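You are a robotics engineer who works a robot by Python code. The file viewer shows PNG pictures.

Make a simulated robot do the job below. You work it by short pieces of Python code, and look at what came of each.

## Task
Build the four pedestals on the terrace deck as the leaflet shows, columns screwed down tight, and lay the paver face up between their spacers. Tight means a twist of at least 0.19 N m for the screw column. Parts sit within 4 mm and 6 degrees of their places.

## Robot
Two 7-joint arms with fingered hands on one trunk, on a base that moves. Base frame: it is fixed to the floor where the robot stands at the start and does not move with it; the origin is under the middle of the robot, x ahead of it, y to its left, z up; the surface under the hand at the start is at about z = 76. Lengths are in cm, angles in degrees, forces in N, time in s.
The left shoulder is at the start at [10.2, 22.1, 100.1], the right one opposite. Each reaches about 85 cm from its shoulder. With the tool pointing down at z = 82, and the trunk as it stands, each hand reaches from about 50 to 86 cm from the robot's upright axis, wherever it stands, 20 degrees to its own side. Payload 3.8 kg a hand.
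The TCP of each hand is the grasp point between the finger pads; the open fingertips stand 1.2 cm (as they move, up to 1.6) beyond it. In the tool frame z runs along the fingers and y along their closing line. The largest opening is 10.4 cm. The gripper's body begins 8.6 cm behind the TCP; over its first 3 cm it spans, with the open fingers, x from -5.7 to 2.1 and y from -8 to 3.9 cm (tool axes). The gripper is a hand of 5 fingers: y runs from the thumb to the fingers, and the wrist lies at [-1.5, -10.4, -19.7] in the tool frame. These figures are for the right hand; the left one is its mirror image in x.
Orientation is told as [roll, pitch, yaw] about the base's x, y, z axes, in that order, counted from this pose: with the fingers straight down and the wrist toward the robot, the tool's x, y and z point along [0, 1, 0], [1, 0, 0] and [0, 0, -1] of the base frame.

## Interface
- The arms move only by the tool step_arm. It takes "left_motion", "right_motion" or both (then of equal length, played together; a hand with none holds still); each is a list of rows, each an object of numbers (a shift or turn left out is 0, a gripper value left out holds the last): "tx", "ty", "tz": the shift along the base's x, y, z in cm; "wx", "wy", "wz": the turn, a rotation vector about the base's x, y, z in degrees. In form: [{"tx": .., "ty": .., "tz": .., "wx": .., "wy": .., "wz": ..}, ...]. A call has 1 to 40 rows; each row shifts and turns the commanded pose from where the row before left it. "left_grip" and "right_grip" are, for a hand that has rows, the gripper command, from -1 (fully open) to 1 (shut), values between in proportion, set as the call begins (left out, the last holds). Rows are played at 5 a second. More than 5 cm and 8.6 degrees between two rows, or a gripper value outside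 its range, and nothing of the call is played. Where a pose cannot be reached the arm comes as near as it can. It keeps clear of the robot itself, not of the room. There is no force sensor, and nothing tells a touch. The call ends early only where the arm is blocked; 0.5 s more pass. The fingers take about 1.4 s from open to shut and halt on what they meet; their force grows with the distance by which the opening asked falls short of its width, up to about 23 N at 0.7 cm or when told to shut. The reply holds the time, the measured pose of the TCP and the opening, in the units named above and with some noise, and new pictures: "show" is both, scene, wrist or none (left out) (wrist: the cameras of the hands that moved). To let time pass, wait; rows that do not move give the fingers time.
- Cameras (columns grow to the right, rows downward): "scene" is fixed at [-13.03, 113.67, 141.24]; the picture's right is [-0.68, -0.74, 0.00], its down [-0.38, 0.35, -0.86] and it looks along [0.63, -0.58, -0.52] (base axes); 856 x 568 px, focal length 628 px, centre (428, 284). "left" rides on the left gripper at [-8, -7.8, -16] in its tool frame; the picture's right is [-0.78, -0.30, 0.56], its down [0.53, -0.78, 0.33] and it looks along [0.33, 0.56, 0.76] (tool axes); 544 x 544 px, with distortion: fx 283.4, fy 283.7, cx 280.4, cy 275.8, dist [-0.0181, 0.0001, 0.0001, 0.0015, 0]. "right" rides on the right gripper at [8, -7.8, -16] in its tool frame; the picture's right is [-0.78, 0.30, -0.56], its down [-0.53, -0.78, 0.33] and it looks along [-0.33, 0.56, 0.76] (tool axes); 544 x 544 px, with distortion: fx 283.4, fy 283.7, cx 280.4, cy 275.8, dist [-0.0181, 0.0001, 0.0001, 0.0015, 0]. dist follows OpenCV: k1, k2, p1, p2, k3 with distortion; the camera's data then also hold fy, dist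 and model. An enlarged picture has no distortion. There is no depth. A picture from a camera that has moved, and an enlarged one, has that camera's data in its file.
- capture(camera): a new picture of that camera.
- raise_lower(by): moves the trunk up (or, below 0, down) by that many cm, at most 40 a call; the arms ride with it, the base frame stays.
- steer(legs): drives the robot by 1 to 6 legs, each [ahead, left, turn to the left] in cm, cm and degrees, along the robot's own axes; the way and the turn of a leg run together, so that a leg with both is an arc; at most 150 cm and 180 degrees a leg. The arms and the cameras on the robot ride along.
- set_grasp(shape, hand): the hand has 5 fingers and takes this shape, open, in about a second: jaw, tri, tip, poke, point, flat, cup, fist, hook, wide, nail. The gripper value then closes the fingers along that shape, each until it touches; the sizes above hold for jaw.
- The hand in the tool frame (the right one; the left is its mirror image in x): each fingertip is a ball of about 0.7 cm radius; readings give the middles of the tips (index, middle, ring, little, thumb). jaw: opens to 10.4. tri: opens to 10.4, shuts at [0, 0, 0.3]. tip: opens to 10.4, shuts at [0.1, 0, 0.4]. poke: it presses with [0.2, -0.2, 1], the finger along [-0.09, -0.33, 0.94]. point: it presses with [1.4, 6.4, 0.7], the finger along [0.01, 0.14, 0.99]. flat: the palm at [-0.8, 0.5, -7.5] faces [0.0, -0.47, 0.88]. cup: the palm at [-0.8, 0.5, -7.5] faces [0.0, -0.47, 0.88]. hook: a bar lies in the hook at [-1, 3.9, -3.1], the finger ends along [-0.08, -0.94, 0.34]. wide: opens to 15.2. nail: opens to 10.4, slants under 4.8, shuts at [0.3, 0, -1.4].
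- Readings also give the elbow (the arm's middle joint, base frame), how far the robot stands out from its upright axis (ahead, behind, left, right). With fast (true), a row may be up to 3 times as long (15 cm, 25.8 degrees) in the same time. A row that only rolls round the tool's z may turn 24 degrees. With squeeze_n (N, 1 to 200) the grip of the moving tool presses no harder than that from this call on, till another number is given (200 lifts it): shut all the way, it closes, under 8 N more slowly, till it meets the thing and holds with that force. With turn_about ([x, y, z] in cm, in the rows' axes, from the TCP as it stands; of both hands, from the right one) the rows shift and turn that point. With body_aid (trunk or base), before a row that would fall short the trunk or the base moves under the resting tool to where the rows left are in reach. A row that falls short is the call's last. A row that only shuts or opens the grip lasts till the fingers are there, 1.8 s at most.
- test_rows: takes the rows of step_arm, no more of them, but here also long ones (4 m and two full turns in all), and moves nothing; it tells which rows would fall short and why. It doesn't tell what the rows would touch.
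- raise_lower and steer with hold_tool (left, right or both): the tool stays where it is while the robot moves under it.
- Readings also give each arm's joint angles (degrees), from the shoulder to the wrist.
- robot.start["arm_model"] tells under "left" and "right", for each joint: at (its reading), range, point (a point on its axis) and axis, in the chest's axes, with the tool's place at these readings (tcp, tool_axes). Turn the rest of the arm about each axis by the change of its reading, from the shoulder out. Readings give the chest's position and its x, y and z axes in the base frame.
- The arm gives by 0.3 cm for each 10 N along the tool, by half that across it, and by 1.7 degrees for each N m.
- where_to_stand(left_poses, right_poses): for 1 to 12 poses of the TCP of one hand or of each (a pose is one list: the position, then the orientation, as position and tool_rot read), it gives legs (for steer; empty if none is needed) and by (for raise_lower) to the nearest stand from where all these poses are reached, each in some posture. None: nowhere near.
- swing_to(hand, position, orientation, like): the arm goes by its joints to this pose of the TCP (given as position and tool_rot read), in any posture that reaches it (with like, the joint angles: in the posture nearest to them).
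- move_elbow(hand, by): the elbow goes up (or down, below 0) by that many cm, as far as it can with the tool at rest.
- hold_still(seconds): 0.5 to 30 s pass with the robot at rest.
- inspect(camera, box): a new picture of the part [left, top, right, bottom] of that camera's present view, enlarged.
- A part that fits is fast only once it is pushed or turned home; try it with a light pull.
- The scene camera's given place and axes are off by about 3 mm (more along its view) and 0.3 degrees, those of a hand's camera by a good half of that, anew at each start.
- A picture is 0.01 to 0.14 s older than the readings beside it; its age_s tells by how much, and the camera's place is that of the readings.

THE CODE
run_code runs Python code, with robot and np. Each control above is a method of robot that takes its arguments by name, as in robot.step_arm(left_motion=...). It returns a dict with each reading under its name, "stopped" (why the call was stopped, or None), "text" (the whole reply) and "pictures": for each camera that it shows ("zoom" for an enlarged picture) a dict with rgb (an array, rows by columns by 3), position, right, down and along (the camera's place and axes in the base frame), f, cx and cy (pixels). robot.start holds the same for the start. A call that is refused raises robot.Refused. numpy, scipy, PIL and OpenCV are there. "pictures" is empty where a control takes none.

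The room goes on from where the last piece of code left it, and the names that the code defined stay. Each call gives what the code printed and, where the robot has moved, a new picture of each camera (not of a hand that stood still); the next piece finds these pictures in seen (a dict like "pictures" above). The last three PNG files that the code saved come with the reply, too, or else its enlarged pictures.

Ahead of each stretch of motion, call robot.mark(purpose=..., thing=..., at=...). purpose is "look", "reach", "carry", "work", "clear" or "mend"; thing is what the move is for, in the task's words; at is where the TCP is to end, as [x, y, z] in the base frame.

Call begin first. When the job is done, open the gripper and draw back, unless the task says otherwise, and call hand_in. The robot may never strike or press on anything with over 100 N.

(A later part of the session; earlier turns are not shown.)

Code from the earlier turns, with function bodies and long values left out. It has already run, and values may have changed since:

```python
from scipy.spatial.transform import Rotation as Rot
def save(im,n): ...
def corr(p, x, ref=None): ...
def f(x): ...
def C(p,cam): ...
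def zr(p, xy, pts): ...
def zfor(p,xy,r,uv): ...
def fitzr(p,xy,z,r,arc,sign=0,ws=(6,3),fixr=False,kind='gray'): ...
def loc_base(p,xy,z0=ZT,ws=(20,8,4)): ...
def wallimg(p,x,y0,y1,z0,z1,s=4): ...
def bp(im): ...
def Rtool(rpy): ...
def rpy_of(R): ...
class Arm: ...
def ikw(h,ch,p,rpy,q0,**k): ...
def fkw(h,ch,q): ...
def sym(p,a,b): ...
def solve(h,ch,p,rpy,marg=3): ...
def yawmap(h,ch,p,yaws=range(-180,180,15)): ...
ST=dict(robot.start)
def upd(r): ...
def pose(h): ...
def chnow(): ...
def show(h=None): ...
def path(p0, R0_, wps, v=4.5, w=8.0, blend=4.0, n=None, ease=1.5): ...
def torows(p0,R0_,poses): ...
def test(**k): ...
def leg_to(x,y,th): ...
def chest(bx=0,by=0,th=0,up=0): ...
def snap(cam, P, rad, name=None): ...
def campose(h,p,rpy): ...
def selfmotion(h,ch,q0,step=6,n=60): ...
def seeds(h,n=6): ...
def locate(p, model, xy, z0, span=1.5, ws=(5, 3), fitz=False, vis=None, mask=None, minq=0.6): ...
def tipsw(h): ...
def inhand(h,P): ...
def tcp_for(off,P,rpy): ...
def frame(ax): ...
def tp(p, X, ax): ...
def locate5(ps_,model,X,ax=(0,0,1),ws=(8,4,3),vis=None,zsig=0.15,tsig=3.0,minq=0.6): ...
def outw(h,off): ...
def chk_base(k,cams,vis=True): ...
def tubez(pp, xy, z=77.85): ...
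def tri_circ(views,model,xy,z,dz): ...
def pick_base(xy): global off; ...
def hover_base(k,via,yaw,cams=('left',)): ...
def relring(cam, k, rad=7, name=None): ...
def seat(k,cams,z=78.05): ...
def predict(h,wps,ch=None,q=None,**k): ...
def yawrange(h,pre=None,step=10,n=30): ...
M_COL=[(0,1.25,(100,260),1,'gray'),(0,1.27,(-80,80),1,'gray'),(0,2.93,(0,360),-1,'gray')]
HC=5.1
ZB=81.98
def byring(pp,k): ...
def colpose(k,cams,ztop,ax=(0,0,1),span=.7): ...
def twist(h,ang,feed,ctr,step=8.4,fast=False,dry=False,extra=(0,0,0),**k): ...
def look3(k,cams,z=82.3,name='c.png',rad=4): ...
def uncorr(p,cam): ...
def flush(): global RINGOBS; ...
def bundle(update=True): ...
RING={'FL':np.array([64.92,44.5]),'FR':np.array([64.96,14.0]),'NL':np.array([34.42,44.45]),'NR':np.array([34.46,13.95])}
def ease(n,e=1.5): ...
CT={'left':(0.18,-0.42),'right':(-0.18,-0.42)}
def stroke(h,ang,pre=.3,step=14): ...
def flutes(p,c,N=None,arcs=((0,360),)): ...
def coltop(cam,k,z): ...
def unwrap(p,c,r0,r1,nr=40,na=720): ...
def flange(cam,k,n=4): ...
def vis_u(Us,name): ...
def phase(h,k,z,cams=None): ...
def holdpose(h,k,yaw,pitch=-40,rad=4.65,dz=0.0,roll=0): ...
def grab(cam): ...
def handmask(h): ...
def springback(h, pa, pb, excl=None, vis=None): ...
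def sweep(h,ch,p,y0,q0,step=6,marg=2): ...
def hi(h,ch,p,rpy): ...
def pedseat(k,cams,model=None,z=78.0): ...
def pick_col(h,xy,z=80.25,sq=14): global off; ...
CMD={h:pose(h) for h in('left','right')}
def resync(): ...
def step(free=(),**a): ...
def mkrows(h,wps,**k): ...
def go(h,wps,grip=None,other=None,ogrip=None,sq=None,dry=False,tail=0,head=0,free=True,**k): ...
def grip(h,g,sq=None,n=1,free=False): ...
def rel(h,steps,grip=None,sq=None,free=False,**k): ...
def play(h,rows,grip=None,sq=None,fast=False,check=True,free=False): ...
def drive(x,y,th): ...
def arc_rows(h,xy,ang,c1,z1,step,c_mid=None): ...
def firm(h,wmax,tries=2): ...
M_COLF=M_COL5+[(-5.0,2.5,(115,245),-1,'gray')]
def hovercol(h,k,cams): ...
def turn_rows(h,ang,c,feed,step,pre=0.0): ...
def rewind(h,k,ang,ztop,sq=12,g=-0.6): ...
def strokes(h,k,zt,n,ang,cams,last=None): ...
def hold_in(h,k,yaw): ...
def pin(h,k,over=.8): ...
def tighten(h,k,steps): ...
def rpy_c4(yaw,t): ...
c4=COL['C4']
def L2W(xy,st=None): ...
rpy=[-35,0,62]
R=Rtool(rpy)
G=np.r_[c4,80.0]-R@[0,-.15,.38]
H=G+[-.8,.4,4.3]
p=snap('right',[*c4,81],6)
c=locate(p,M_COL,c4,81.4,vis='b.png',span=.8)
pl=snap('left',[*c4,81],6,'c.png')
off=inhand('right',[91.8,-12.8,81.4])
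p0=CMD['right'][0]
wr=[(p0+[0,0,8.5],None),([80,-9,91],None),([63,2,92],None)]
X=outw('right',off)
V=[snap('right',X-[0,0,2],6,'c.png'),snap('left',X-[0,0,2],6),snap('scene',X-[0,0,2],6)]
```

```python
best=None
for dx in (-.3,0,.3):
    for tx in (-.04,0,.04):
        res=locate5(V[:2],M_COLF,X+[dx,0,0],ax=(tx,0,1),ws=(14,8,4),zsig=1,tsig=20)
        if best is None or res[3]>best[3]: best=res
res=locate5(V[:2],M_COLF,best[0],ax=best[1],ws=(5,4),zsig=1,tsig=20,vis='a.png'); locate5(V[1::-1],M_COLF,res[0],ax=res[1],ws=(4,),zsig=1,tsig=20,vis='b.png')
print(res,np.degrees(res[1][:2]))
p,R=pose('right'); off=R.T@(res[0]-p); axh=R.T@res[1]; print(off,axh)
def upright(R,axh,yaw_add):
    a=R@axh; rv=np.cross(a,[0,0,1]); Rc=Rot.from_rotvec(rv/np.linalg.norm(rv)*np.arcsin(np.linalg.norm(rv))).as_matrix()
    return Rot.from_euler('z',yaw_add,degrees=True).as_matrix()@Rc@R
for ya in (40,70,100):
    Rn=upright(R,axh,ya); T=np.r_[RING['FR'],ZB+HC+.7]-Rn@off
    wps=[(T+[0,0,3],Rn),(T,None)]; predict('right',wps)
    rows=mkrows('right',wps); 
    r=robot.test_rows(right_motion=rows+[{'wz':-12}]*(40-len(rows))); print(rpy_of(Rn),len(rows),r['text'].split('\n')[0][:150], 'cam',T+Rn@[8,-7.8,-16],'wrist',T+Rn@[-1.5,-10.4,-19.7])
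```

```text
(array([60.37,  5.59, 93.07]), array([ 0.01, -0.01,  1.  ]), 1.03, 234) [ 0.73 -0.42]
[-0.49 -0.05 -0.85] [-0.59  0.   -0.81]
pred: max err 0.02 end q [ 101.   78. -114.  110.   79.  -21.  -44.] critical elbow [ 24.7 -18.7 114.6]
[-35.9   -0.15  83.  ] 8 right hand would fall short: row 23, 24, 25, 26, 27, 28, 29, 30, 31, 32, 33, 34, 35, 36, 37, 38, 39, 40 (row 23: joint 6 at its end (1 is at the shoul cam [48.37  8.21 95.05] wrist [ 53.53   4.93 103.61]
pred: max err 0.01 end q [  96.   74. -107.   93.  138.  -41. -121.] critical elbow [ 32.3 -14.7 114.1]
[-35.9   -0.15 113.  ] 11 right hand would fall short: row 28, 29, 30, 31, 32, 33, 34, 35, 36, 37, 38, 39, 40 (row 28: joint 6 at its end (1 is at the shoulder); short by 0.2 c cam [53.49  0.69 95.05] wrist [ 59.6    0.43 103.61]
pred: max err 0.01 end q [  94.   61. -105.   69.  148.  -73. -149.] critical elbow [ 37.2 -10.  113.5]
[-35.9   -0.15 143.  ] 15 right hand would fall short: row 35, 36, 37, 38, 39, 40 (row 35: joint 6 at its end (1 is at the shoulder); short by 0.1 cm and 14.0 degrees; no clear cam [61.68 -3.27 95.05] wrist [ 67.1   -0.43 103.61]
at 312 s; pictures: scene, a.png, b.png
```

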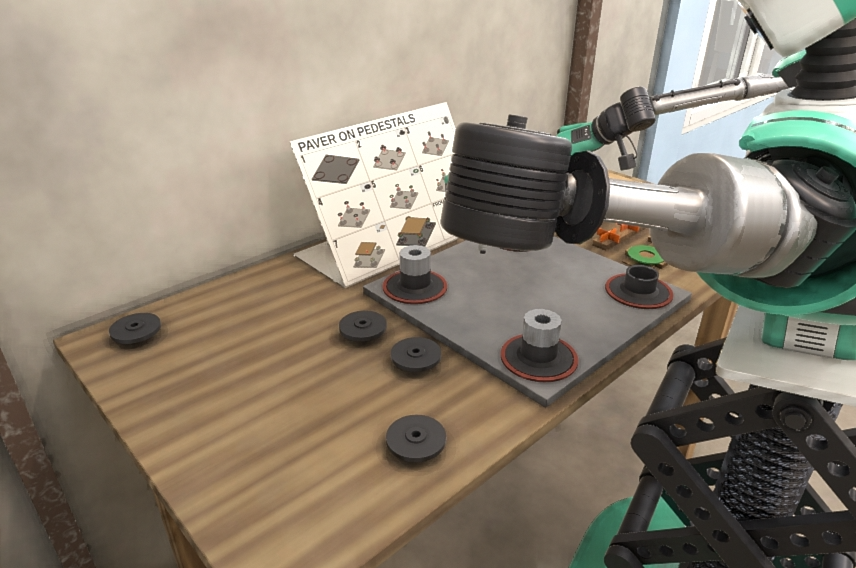

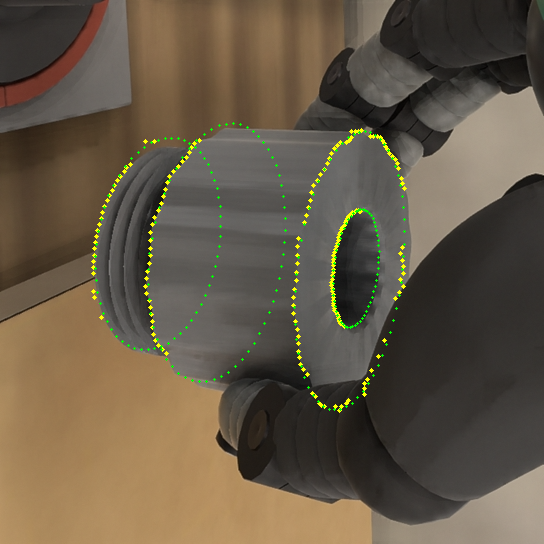

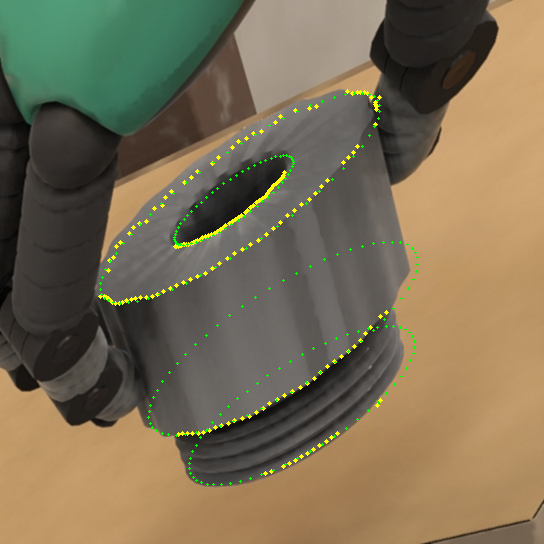

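```python
import inspect as _i
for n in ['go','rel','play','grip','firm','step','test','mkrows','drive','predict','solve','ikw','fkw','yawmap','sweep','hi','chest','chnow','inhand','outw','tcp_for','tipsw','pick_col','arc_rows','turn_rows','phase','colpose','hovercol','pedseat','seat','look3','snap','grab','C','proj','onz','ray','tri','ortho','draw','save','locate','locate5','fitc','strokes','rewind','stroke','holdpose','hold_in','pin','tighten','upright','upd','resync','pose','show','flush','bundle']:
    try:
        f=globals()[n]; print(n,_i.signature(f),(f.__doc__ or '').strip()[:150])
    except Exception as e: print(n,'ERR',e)
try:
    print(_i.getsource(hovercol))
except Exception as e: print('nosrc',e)
show('right');show('left')
```

```text
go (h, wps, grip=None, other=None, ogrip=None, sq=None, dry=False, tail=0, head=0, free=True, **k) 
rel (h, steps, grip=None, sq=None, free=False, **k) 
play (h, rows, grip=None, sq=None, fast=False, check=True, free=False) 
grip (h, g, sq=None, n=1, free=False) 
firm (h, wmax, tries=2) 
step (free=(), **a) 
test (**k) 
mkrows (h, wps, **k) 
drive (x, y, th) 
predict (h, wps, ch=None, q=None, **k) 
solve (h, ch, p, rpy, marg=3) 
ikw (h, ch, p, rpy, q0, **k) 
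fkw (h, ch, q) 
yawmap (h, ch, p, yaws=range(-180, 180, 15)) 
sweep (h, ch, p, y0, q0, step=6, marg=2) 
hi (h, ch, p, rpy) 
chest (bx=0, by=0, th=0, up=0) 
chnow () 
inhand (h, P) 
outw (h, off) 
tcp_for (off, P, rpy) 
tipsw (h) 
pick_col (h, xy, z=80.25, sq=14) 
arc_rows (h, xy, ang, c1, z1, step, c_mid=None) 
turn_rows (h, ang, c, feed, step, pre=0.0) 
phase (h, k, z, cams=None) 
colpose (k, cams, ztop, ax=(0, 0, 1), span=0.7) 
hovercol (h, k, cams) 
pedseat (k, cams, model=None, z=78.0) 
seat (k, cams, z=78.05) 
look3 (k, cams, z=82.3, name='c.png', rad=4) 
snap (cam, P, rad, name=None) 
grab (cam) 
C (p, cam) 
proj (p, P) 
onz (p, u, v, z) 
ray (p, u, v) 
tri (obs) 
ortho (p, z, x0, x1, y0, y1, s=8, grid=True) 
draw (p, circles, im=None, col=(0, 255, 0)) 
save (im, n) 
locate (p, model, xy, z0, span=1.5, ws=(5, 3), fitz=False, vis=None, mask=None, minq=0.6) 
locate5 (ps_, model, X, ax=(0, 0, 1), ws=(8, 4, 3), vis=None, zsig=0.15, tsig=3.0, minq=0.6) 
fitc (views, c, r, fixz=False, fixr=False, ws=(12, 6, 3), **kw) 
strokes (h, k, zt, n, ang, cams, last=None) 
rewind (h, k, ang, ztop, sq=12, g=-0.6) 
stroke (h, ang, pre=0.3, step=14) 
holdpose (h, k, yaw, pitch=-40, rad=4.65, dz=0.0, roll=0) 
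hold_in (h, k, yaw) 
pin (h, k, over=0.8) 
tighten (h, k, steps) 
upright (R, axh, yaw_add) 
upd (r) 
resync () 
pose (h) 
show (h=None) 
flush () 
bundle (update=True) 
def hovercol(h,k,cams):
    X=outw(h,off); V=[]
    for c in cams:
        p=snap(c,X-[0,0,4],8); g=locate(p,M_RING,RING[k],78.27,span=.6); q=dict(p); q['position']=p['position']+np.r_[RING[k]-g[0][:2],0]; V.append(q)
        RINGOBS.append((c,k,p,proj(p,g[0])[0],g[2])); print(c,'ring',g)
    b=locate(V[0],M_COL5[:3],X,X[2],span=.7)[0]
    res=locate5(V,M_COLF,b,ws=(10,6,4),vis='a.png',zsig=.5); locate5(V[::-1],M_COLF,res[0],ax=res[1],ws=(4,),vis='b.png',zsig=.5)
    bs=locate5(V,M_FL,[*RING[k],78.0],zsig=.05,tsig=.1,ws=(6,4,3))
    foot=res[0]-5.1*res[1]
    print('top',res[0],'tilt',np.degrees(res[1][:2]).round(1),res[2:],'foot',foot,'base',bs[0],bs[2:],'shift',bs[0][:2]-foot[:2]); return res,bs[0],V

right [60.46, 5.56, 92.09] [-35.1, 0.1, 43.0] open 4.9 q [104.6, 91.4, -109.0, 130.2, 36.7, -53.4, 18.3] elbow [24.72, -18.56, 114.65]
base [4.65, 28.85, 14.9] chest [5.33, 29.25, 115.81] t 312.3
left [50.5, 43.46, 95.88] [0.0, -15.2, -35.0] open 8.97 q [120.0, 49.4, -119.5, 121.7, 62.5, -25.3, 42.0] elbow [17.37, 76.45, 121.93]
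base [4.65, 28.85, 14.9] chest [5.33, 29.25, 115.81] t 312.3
at 312 s; pictures: none, as the robot has not moved
```

```python
for c in ['scene','left','right']:
    save(grab(c)['rgb'],c+'.png')
```

```text
at 312 s; pictures: scene.png, left.png, right.png
```

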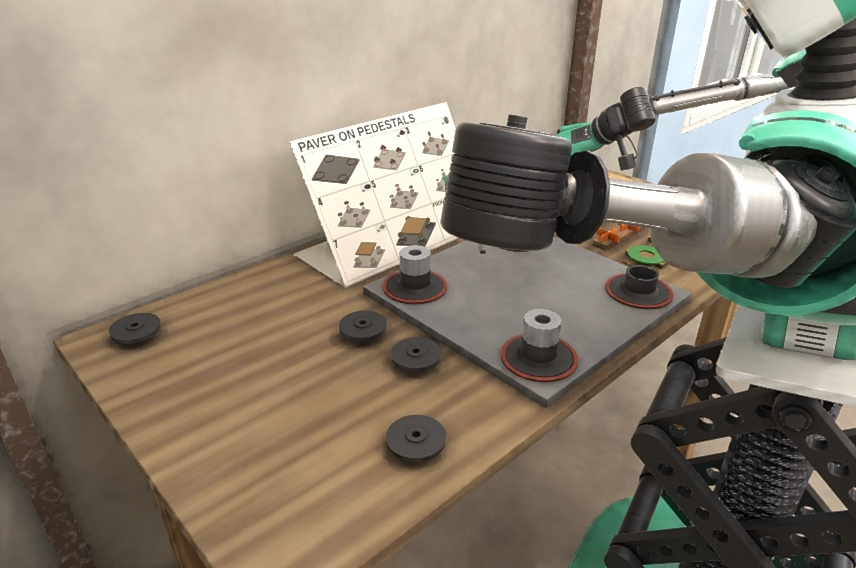

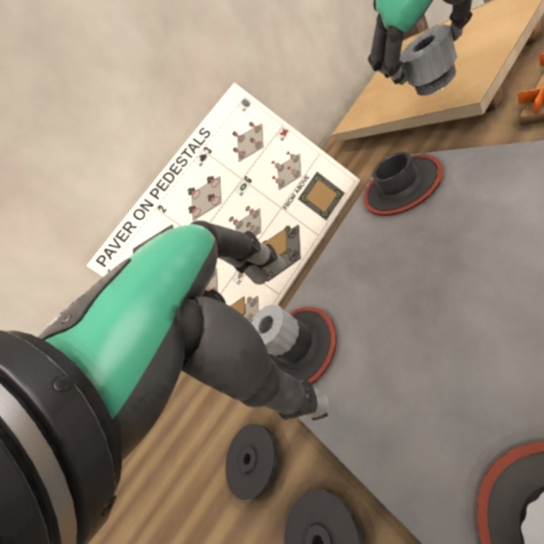

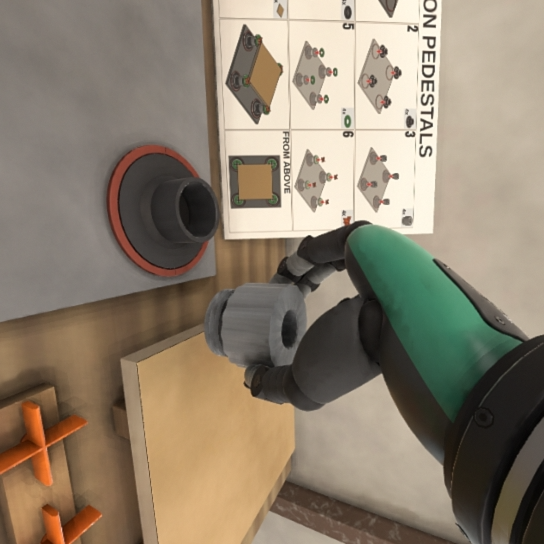

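```python
h='right'
Rg=upright(pose(h)[1],axh,90); print(rpy_of(Rg))
T=np.r_[RING['FR'],88.0]-Rg@off
wps=[(T+[-.6,-1.2,2.2],upright(pose(h)[1],axh,75)),(T,Rg)]
o=predict(h,wps); print(np.array([x[0] for x in o]).round(0))
robot.mark(purpose='carry',thing='screw column, to the far right base',at=T.round(1).tolist())
go(h,wps,blend=2); show(h)
res,bs,V=hovercol(h,'FR',['right','left'])
```

```text
[-35.9   -0.15 133.  ]
pred: max err 0.02 end q [  95.   66. -105.   78.  146.  -62. -141.] critical elbow [ 35.4 -12.  113.8]
[[ 105.   92. -109.  130.   38.  -51.   15.]
 [ 104.   93. -109.  128.   42.  -44.    6.]
 [ 104.   93. -109.  126.   50.  -38.   -6.]
 [ 103.   93. -109.  123.   61.  -32.  -22.]
 [ 103.   92. -109.  119.   76.  -29.  -40.]
 [ 103.   90. -109.  115.   93.  -29.  -61.]
 [ 103.   88. -109.  111.  109.  -31.  -81.]
 [ 102.   85. -108.  106.  122.  -35.  -98.]
 [ 101.   82. -108.  100.  131.  -41. -111.]
 [ 100.   78. -107.   95.  138.  -47. -122.]
 [  98.   73. -106.   88.  142.  -53. -131.]
 [  96.   68. -106.   81.  145.  -60. -138.]
 [  95.   66. -105.   78.  146.  -62. -141.]]
right [64.87, 14.07, 86.98] [-36.1, -0.6, 133.1] open 4.89 q [91.2, 66.5, -101.1, 78.0, 144.6, -62.9, -140.3] elbow [35.33, -12.34, 113.08]
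base [4.64, 28.8, 14.9] chest [5.36, 29.0, 116.06] t 315.4
right ring (array([65.1 , 14.09, 78.27]), 0.27, 74)
left ring (array([65.  , 14.07, 78.27]), 0.26, 84)
top [64.89 13.61 88.  ] tilt [-1.4 -1.6] (1.16, 229) foot [65.02 13.74 82.9 ] base [64.97 14.02 78.01] (0.25, 134) shift [-0.05  0.28]
at 315 s; pictures: scene, right, a.png, b.png
```

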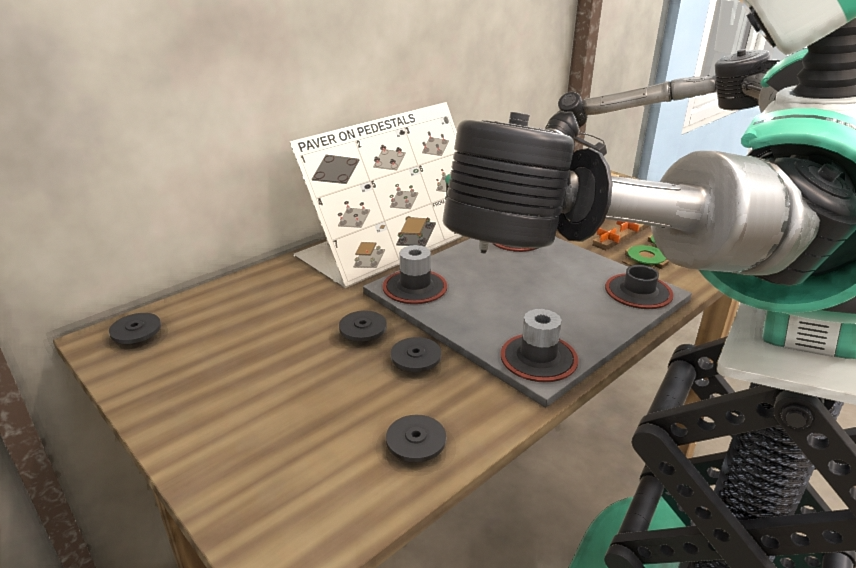

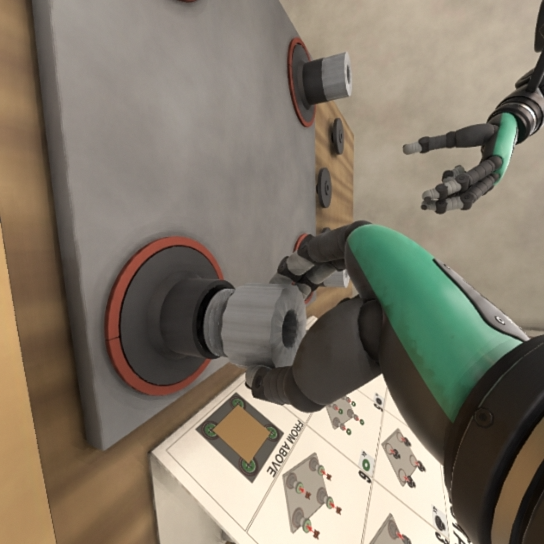

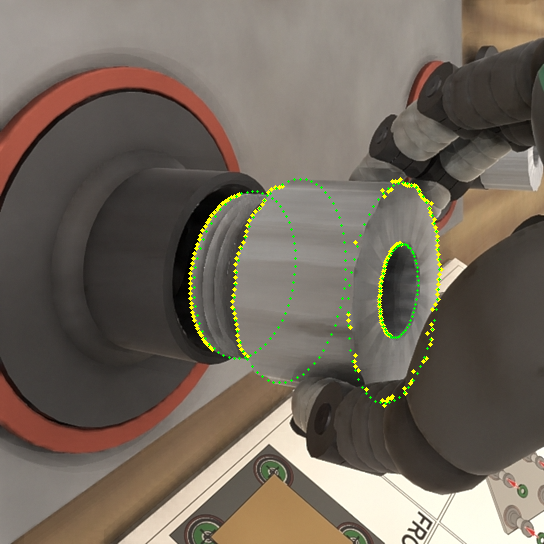

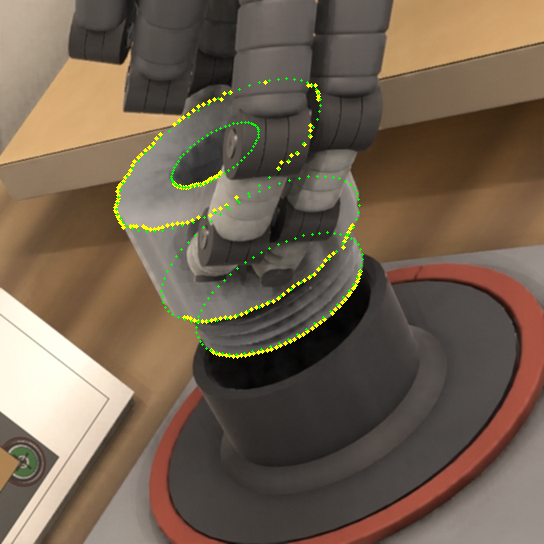

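```python
def correct(h,top,ax,tgt,ztop,n=2):
    # rigid move of the hand that takes the held axis (top, ax) to the vertical through tgt
    p,R=pose(h); rv=np.cross(ax,[0,0,1]); Rc=Rot.from_rotvec(rv).as_matrix()
    pn=np.r_[tgt[:2],ztop]+Rc@(p-top); d=pn-p; w=np.degrees(rv)
    print('corr',d.round(2),w.round(1)); return rel(h,[(*(d/n),*(w/n))]*n)
off=inhand(h,res[0]); axh=pose(h)[1].T@res[1]; print(off,axh)
correct(h,res[0],res[1],bs,87.55); show(h)
res,bs,V=hovercol(h,'FR',['right','left'])
```

```text
[-0.36 -0.34 -1.  ] [-0.56  0.01 -0.83]
corr [ 0.05  0.39 -0.46] [-1.6  1.4  0. ]
right [64.96, 14.39, 86.53] [-33.9, -0.4, 132.9] open 4.89 q [94.7, 64.8, -105.5, 77.2, 145.1, -63.0, -138.6] elbow [35.68, -11.73, 113.69]
base [4.65, 28.81, 14.9] chest [5.42, 29.06, 115.8] t 316.3
right ring (array([65.05, 14.03, 78.27]), 0.26, 77)
left ring (array([64.99, 14.05, 78.27]), 0.25, 96)
top [64.93 14.01 87.63] tilt [ 0. -0.] (0.98, 228) foot [64.93 14.02 82.53] base [64.98 14.03 78.  ] (0.25, 136) shift [0.04 0.02]
at 316 s; pictures: scene, right, a.png, b.png
```

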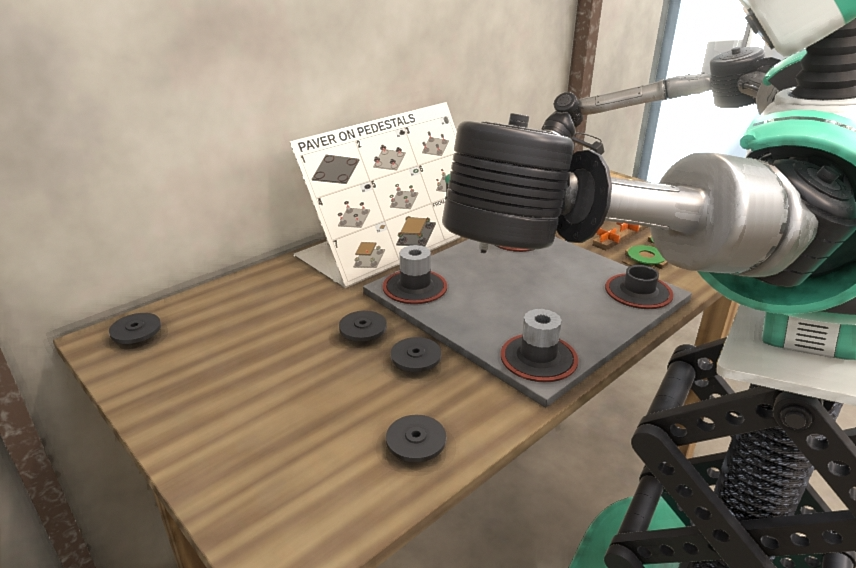

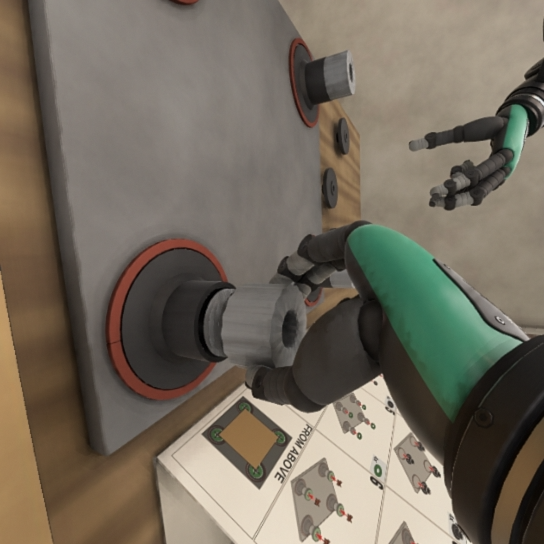

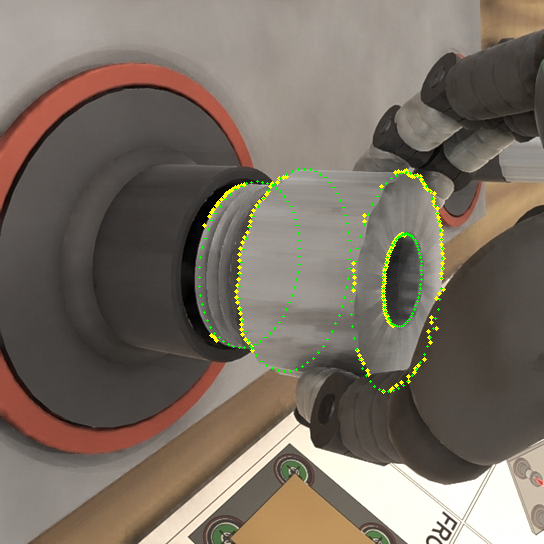

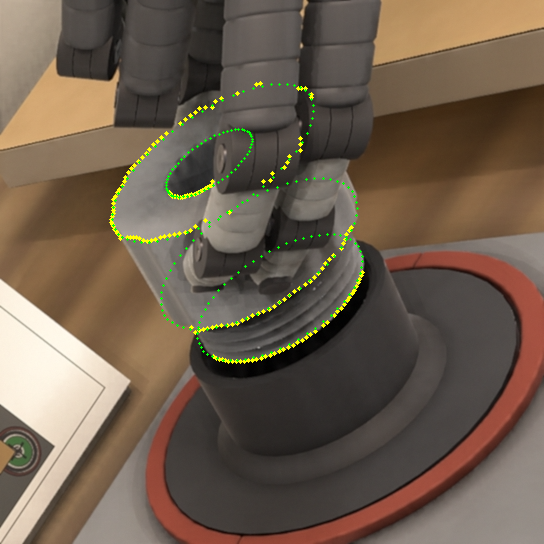

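```python
def axis_rows(h,cxy,ang,feed,step,pre=0.):
    # turn the hand as it is about the vertical through cxy (world, measured pose)
    p,R=CMD[h]; d=np.r_[pose(h)[0][:2]-np.array(cxy),0]; n=int(np.ceil(abs(ang)/step+1.5)); out=[]
    for i,f in enumerate(ease(n)):
        Rz=Rot.from_euler('z',ang*f,degrees=True).as_matrix()
        out.append((p+Rz@d-d-[0,0,feed*f+pre*min(1,(i+1)/2)],Rz@R))
    return torows(p,R,out)
off=inhand(h,res[0]); axh=pose(h)[1].T@res[1]
robot.mark(purpose='carry',thing='screw column, into the far right base',at=(pose(h)[0]-[0,0,.9]).round(1).tolist())
rel(h,[(.04,.02,-.35),(0,0,-.3),(0,0,-.25)]); show(h)
print('top now',outw(h,off))
look3('FR',['right','left'],z=82.5)
r_=colpose('FR',['right','left'],86.97)
```

```text
right [65.09, 14.24, 85.82] [-33.9, -0.4, 133.0] open 4.89 q [93.4, 64.2, -105.1, 76.4, 145.4, -62.6, -139.6] elbow [36.1, -11.57, 113.28]
base [4.64, 28.8, 14.9] chest [5.23, 29.06, 115.88] t 317.3
top now [65.07 13.86 86.92]
FR col top [65.05 13.97 86.95] off [ 0.09 -0.03] tilt [-1.  -0.4] (0.87, 240)
at 317 s; pictures: scene, right, c.png, a.png, b.png
```

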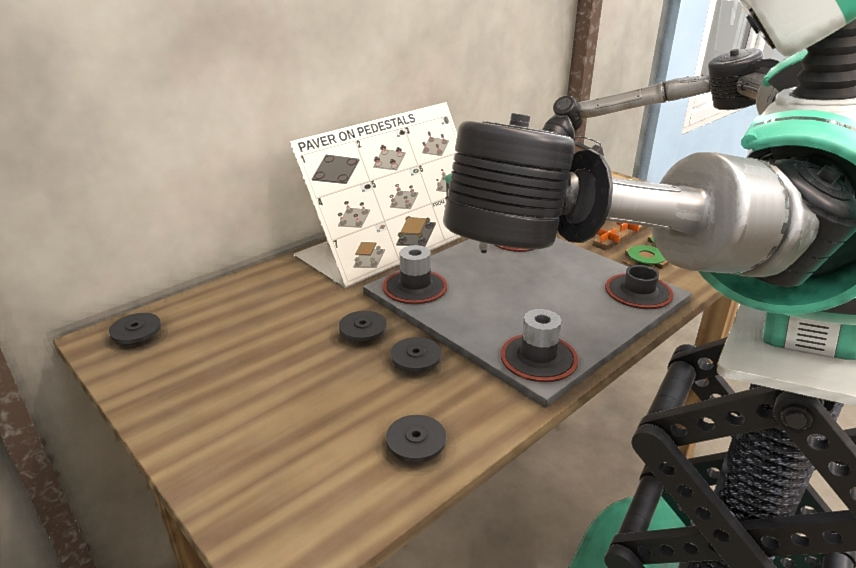

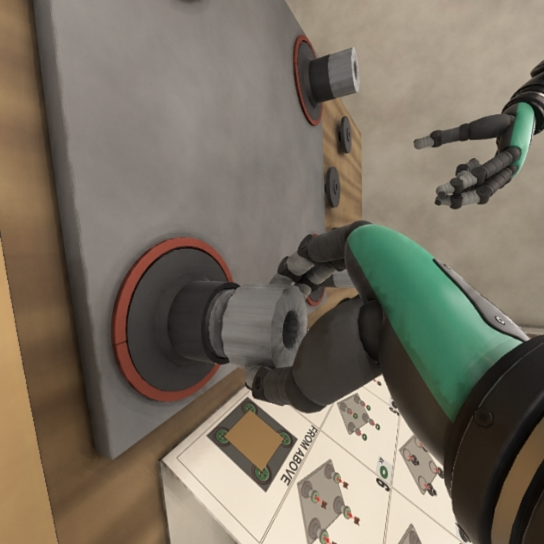

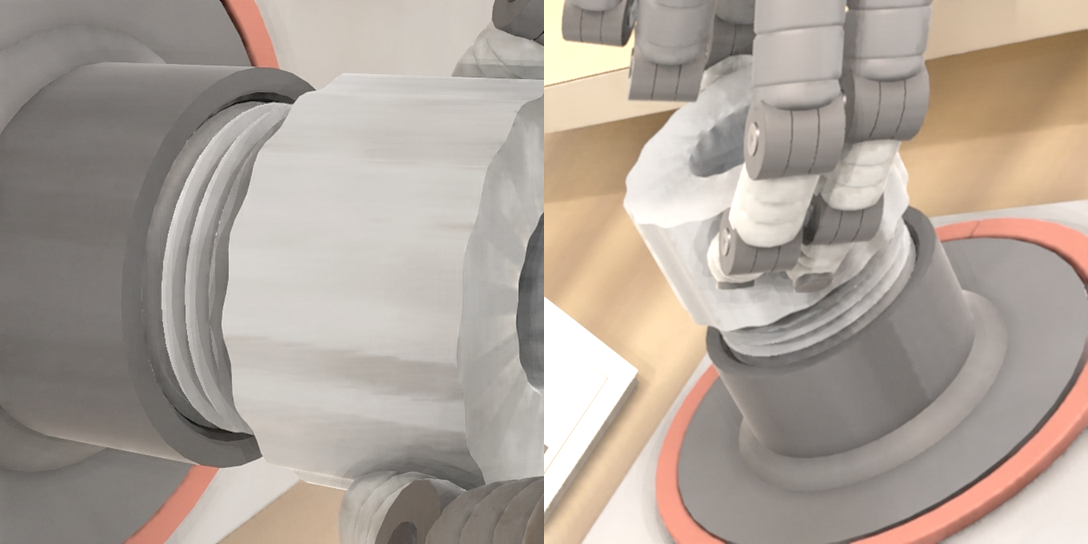

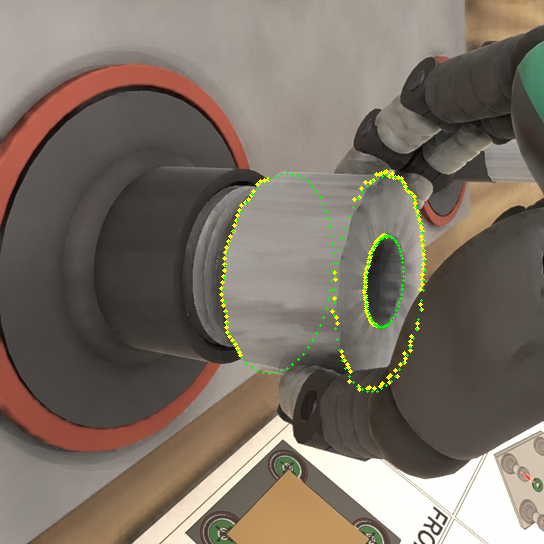

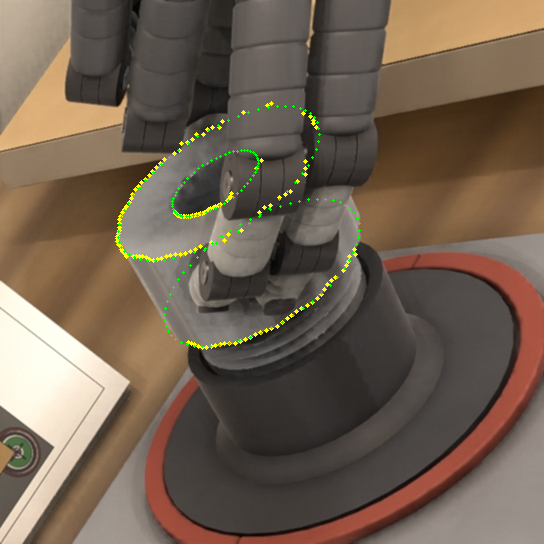

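```python
robot.mark(purpose='work',thing='screw column, screwing it down',at=[65.0,14.0,85.7])
rows=axis_rows(h,[65.05,13.93],-130,.145,7.5,pre=.1)
play(h,rows); show(h)
r_=colpose('FR',['right','left'],86.8)
```

```text
right [65.34, 13.86, 85.68] [-33.6, -0.5, 3.3] open 4.89 q [93.2, 49.4, -104.2, 102.8, 35.6, -88.2, 63.2] elbow [40.72, -5.66, 112.29]
base [4.64, 28.8, 14.9] chest [5.31, 29.07, 115.62] t 321.4
FR col top [65.03 14.06 86.83] off [0.07 0.06] tilt [ 0.6 -1. ] (1.09, 206)
at 321 s; pictures: scene, right, a.png, b.png
```

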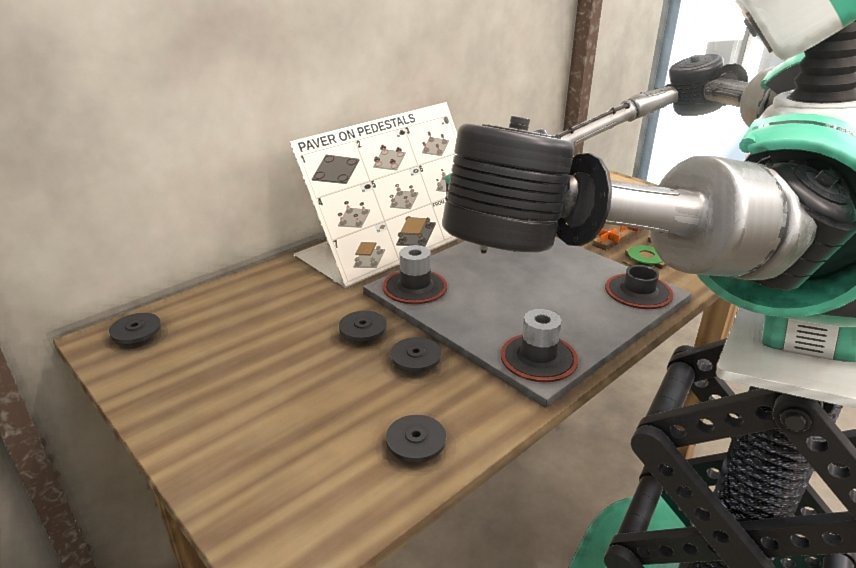

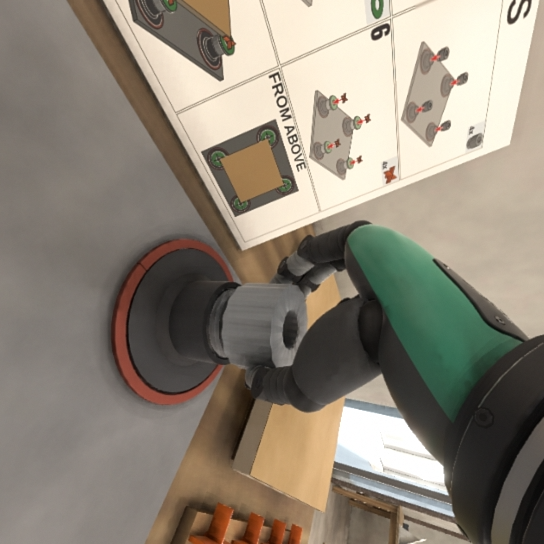

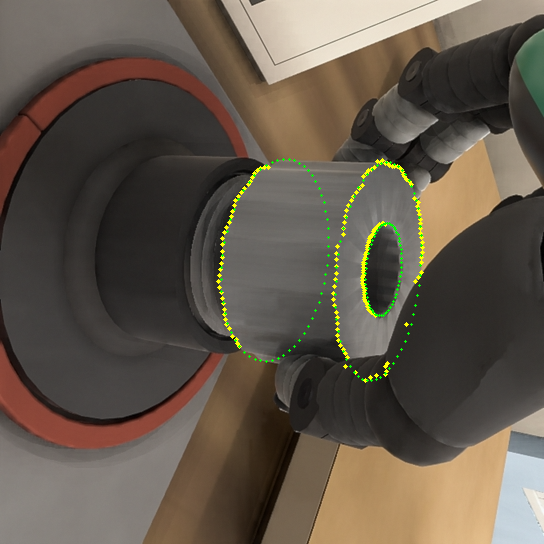

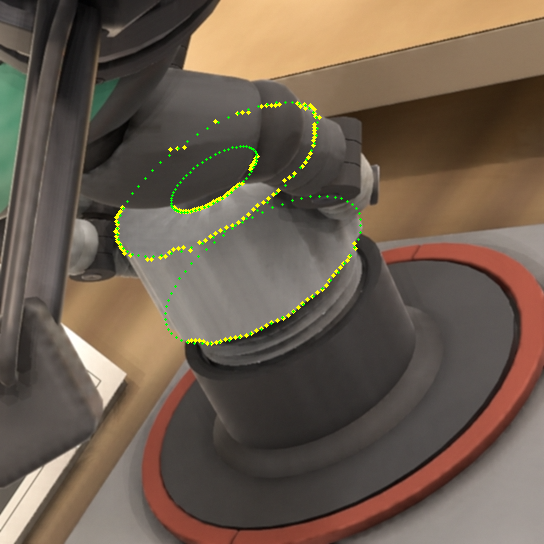

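```python
ch=chnow(); q=np.array(ST['right_joint angles'],float)
rows=arc_rows(h,RING['FR'],178,CT[h],86.83-1.15,12,c_mid=(0,-.1))
print(len(rows),test(right_motion=rows))
p,R=CMD[h]
for w in rows:
    p=p+[w['tx'],w['ty'],w['tz']]; R=Rot.from_rotvec(np.radians([w['wx'],w['wy'],w['wz']])).as_matrix()@R
    q,e=ikw(h,ch,p,rpy_of(R),q); print(np.round(rpy_of(R),0),q.round(0),round(e,2),fkw(h,ch,q)[2][3].round(0))
print(sweep(h,ch,p,181,q))
print([ (j['range']) for j in robot.start['arm_model']['right']['joints']] if 'joints' in robot.start['arm_model']['right'] else robot.start['arm_model']['right'].keys())
```

```text
17 True
[-33.  -0.   7.] [  93.   51. -105.  104.   35.  -85.   61.] 0.0 [ 40.  -6. 113.]
[-31.  -0.  17.] [  94.   57. -106.  109.   33.  -75.   55.] 0.0 [ 38.  -9. 113.]
[-29.  -0.  29.] [  95.   63. -106.  112.   33.  -64.   46.] 0.01 [ 36. -11. 113.]
[-27.  -0.  40.] [  96.   68. -107.  113.   37.  -51.   34.] 0.02 [ 35. -13. 114.]
[-25.  -0.  52.] [  98.   72. -109.  111.   47.  -40.   17.] 0.0 [ 33. -14. 114.]
[-22.  -0.  63.] [ 101.   73. -112.  108.   67.  -32.   -9.] 0.0 [ 33. -15. 115.]
[-20.  -0.  75.] [ 102.   73. -112.  102.   94.  -31.  -41.] 0.0 [ 33. -14. 115.]
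[-18.  -0.  86.] [  99.   71. -108.   95.  115.  -38.  -68.] 0.01 [ 34. -14. 114.]
[-16.  -0.  98.] [  96.   67. -105.   87.  126.  -48.  -86.] 0.0 [ 35. -13. 114.]
[-14.  -0. 109.] [  95.   62. -103.   79.  131.  -60.  -99.] 0.0 [ 37. -11. 114.]
[-11.  -0. 121.] [  94.   56. -102.   69.  134.  -71. -109.] 0.01 [ 39.  -8. 113.]
[ -9.  -0. 132.] [  94.   50. -102.   60.  134.  -82. -118.] 0.0 [ 40.  -5. 113.]
[ -7.  -0. 144.] [  94.   42. -103.   50.  132.  -92. -128.] 0.0 [ 42.  -2. 113.]
[ -5.  -0. 155.] [  94.   35. -104.   41.  129. -101. -138.] 0.0 [ 43.   1. 112.]
[ -3.  -0. 167.] [  94.   29. -106.   34.  125. -107. -148.] 0.0 [ 44.   4. 112.]
[ -1.  -0. 177.] [  94.   25. -109.   31.  121. -110. -157.] 0.0 [ 44.   6. 112.]
[   0.   -0. -179.] [  94.   24. -110.   32.  119. -111. -159.] 0.0 [ 44.   7. 112.]
{1: (193, array([ 44.,   7., 112.])), -1: (-131, array([ 36.,  -9., 106.]))}
dict_keys(['at', 'range', 'point', 'axis', 'slides', 'tcp', 'tool_axes'])
at 321 s; pictures: scene
```

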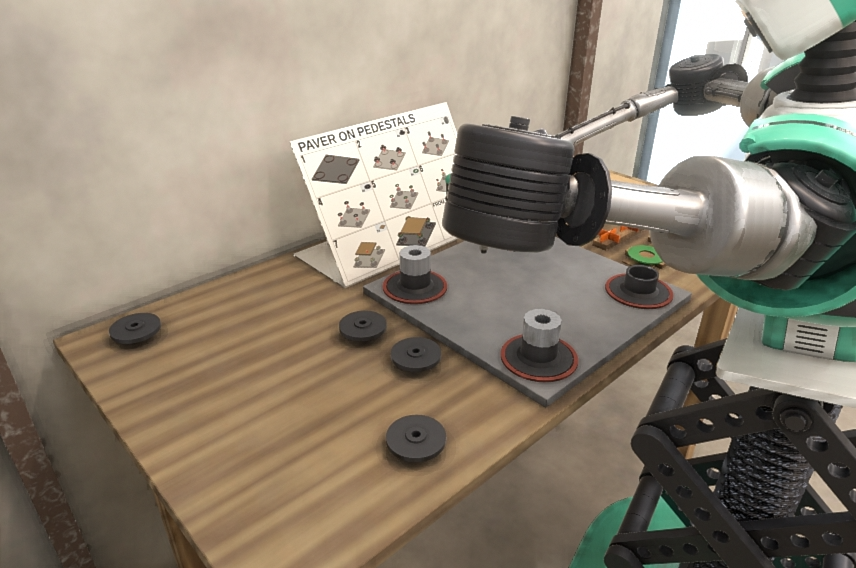

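```python
grip(h,-.6,free=True)
play(h,arc_rows(h,RING['FR'],177,CT[h],86.83-1.15,12,c_mid=(0,-.1)),fast=True,free=True)
grip(h,1,sq=12); firm(h,5.6); show(h); print(ST['right_fingertips'])
if ST['right_opening']<5.6 and ST['right_opening']>4.3:
    stroke(h,300)
    res=colpose('FR',['right','left'],86.5)
```

```text
right [64.39, 13.74, 85.62] [0.1, -0.1, 179.8] open 4.88 q [93.7, 25.0, -108.3, 32.2, 118.6, -111.0, -157.9] elbow [43.98, 6.08, 112.3]
base [4.65, 28.8, 14.9] chest [5.44, 29.19, 115.72] t 329.3
[[0.88, 2.57, 0.36], [-0.87, 2.78, 0.3], [-2.51, -0.69, -5.88], [-3.59, -0.8, -6.51], [0.04, -3.83, 0.27]]
right [65.03, 13.49, 85.16] [0.1, 0.2, -120.0] open 4.71 q [93.7, 30.8, -102.8, 59.2, 84.0, -110.9, 162.6] elbow [43.73, 3.99, 113.09]
base [4.64, 28.8, 14.9] chest [5.22, 28.93, 115.93] t 334.5
FR col top [64.88 13.96 86.49] off [-0.08 -0.04] tilt [-0.5 -0.3] (0.74, 237)
at 335 s; pictures: scene, right, a.png, b.png
```

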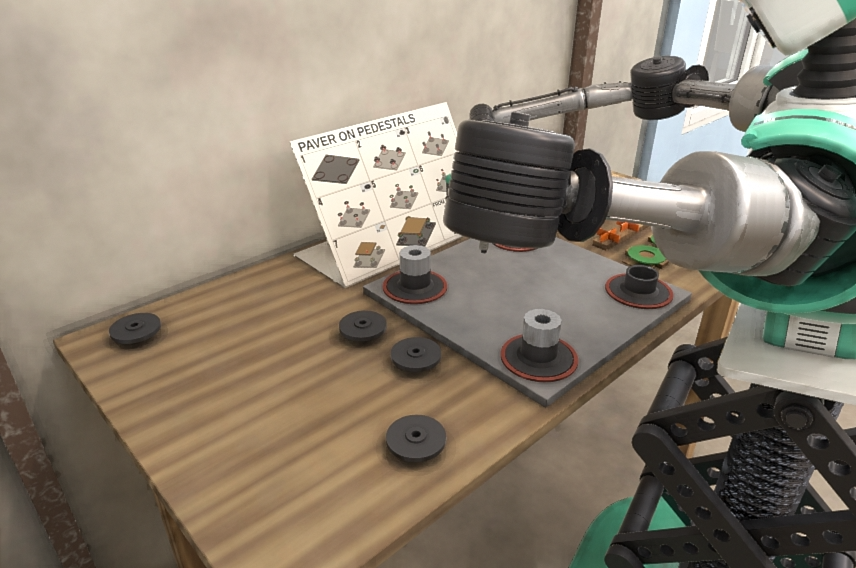

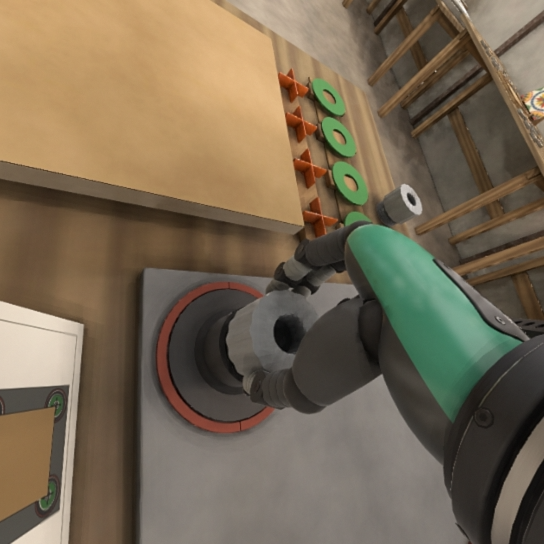

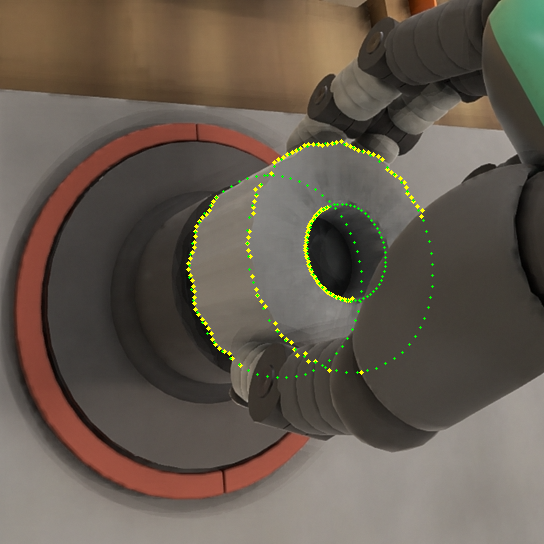

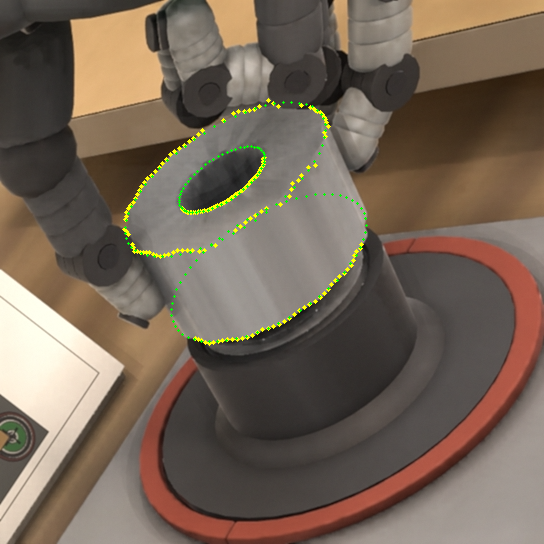

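```python
PIC={}
PIC['r_fr']=grab('right'); PIC['r_fr_sp']=snap('right',[48,-14,78],17)
zt=strokes(h,'FR',86.49,3,300,['right','left'])
```

```text
right [65.03, 13.34, 84.83] [-0.1, 0.3, -120.0] open 4.77 q [92.4, 30.9, -100.8, 59.0, 82.4, -111.2, 162.6] elbow [43.48, 3.54, 112.3]
base [4.64, 28.8, 14.9] chest [5.34, 28.94, 115.9] t 347.6
FR col top [64.9  13.95 86.12] off [-0.06 -0.05] tilt [-0.2 -0.9] (0.79, 236)
right [64.94, 13.38, 84.44] [0.0, 0.1, -120.0] open 4.83 q [91.6, 31.2, -99.0, 59.5, 81.0, -112.1, 162.8] elbow [43.86, 3.22, 111.51]
base [4.64, 28.8, 14.9] chest [5.43, 29.05, 115.59] t 360.6
FR col top [64.87 13.95 85.81] off [-0.09 -0.05] tilt [-0.3 -0.1] (0.94, 225)
right [64.87, 13.45, 84.16] [0.5, 0.1, -120.1] open 4.77 q [91.7, 30.9, -100.7, 59.4, 81.8, -110.9, 163.3] elbow [43.57, 3.34, 111.84]
base [4.64, 28.8, 14.9] chest [5.34, 28.93, 115.67] t 374.2
FR col top [64.9  13.94 85.46] off [-0.06 -0.06] tilt [-0.2 -0.6] (0.72, 234)
at 374 s; pictures: scene, right, a.png, b.png
```

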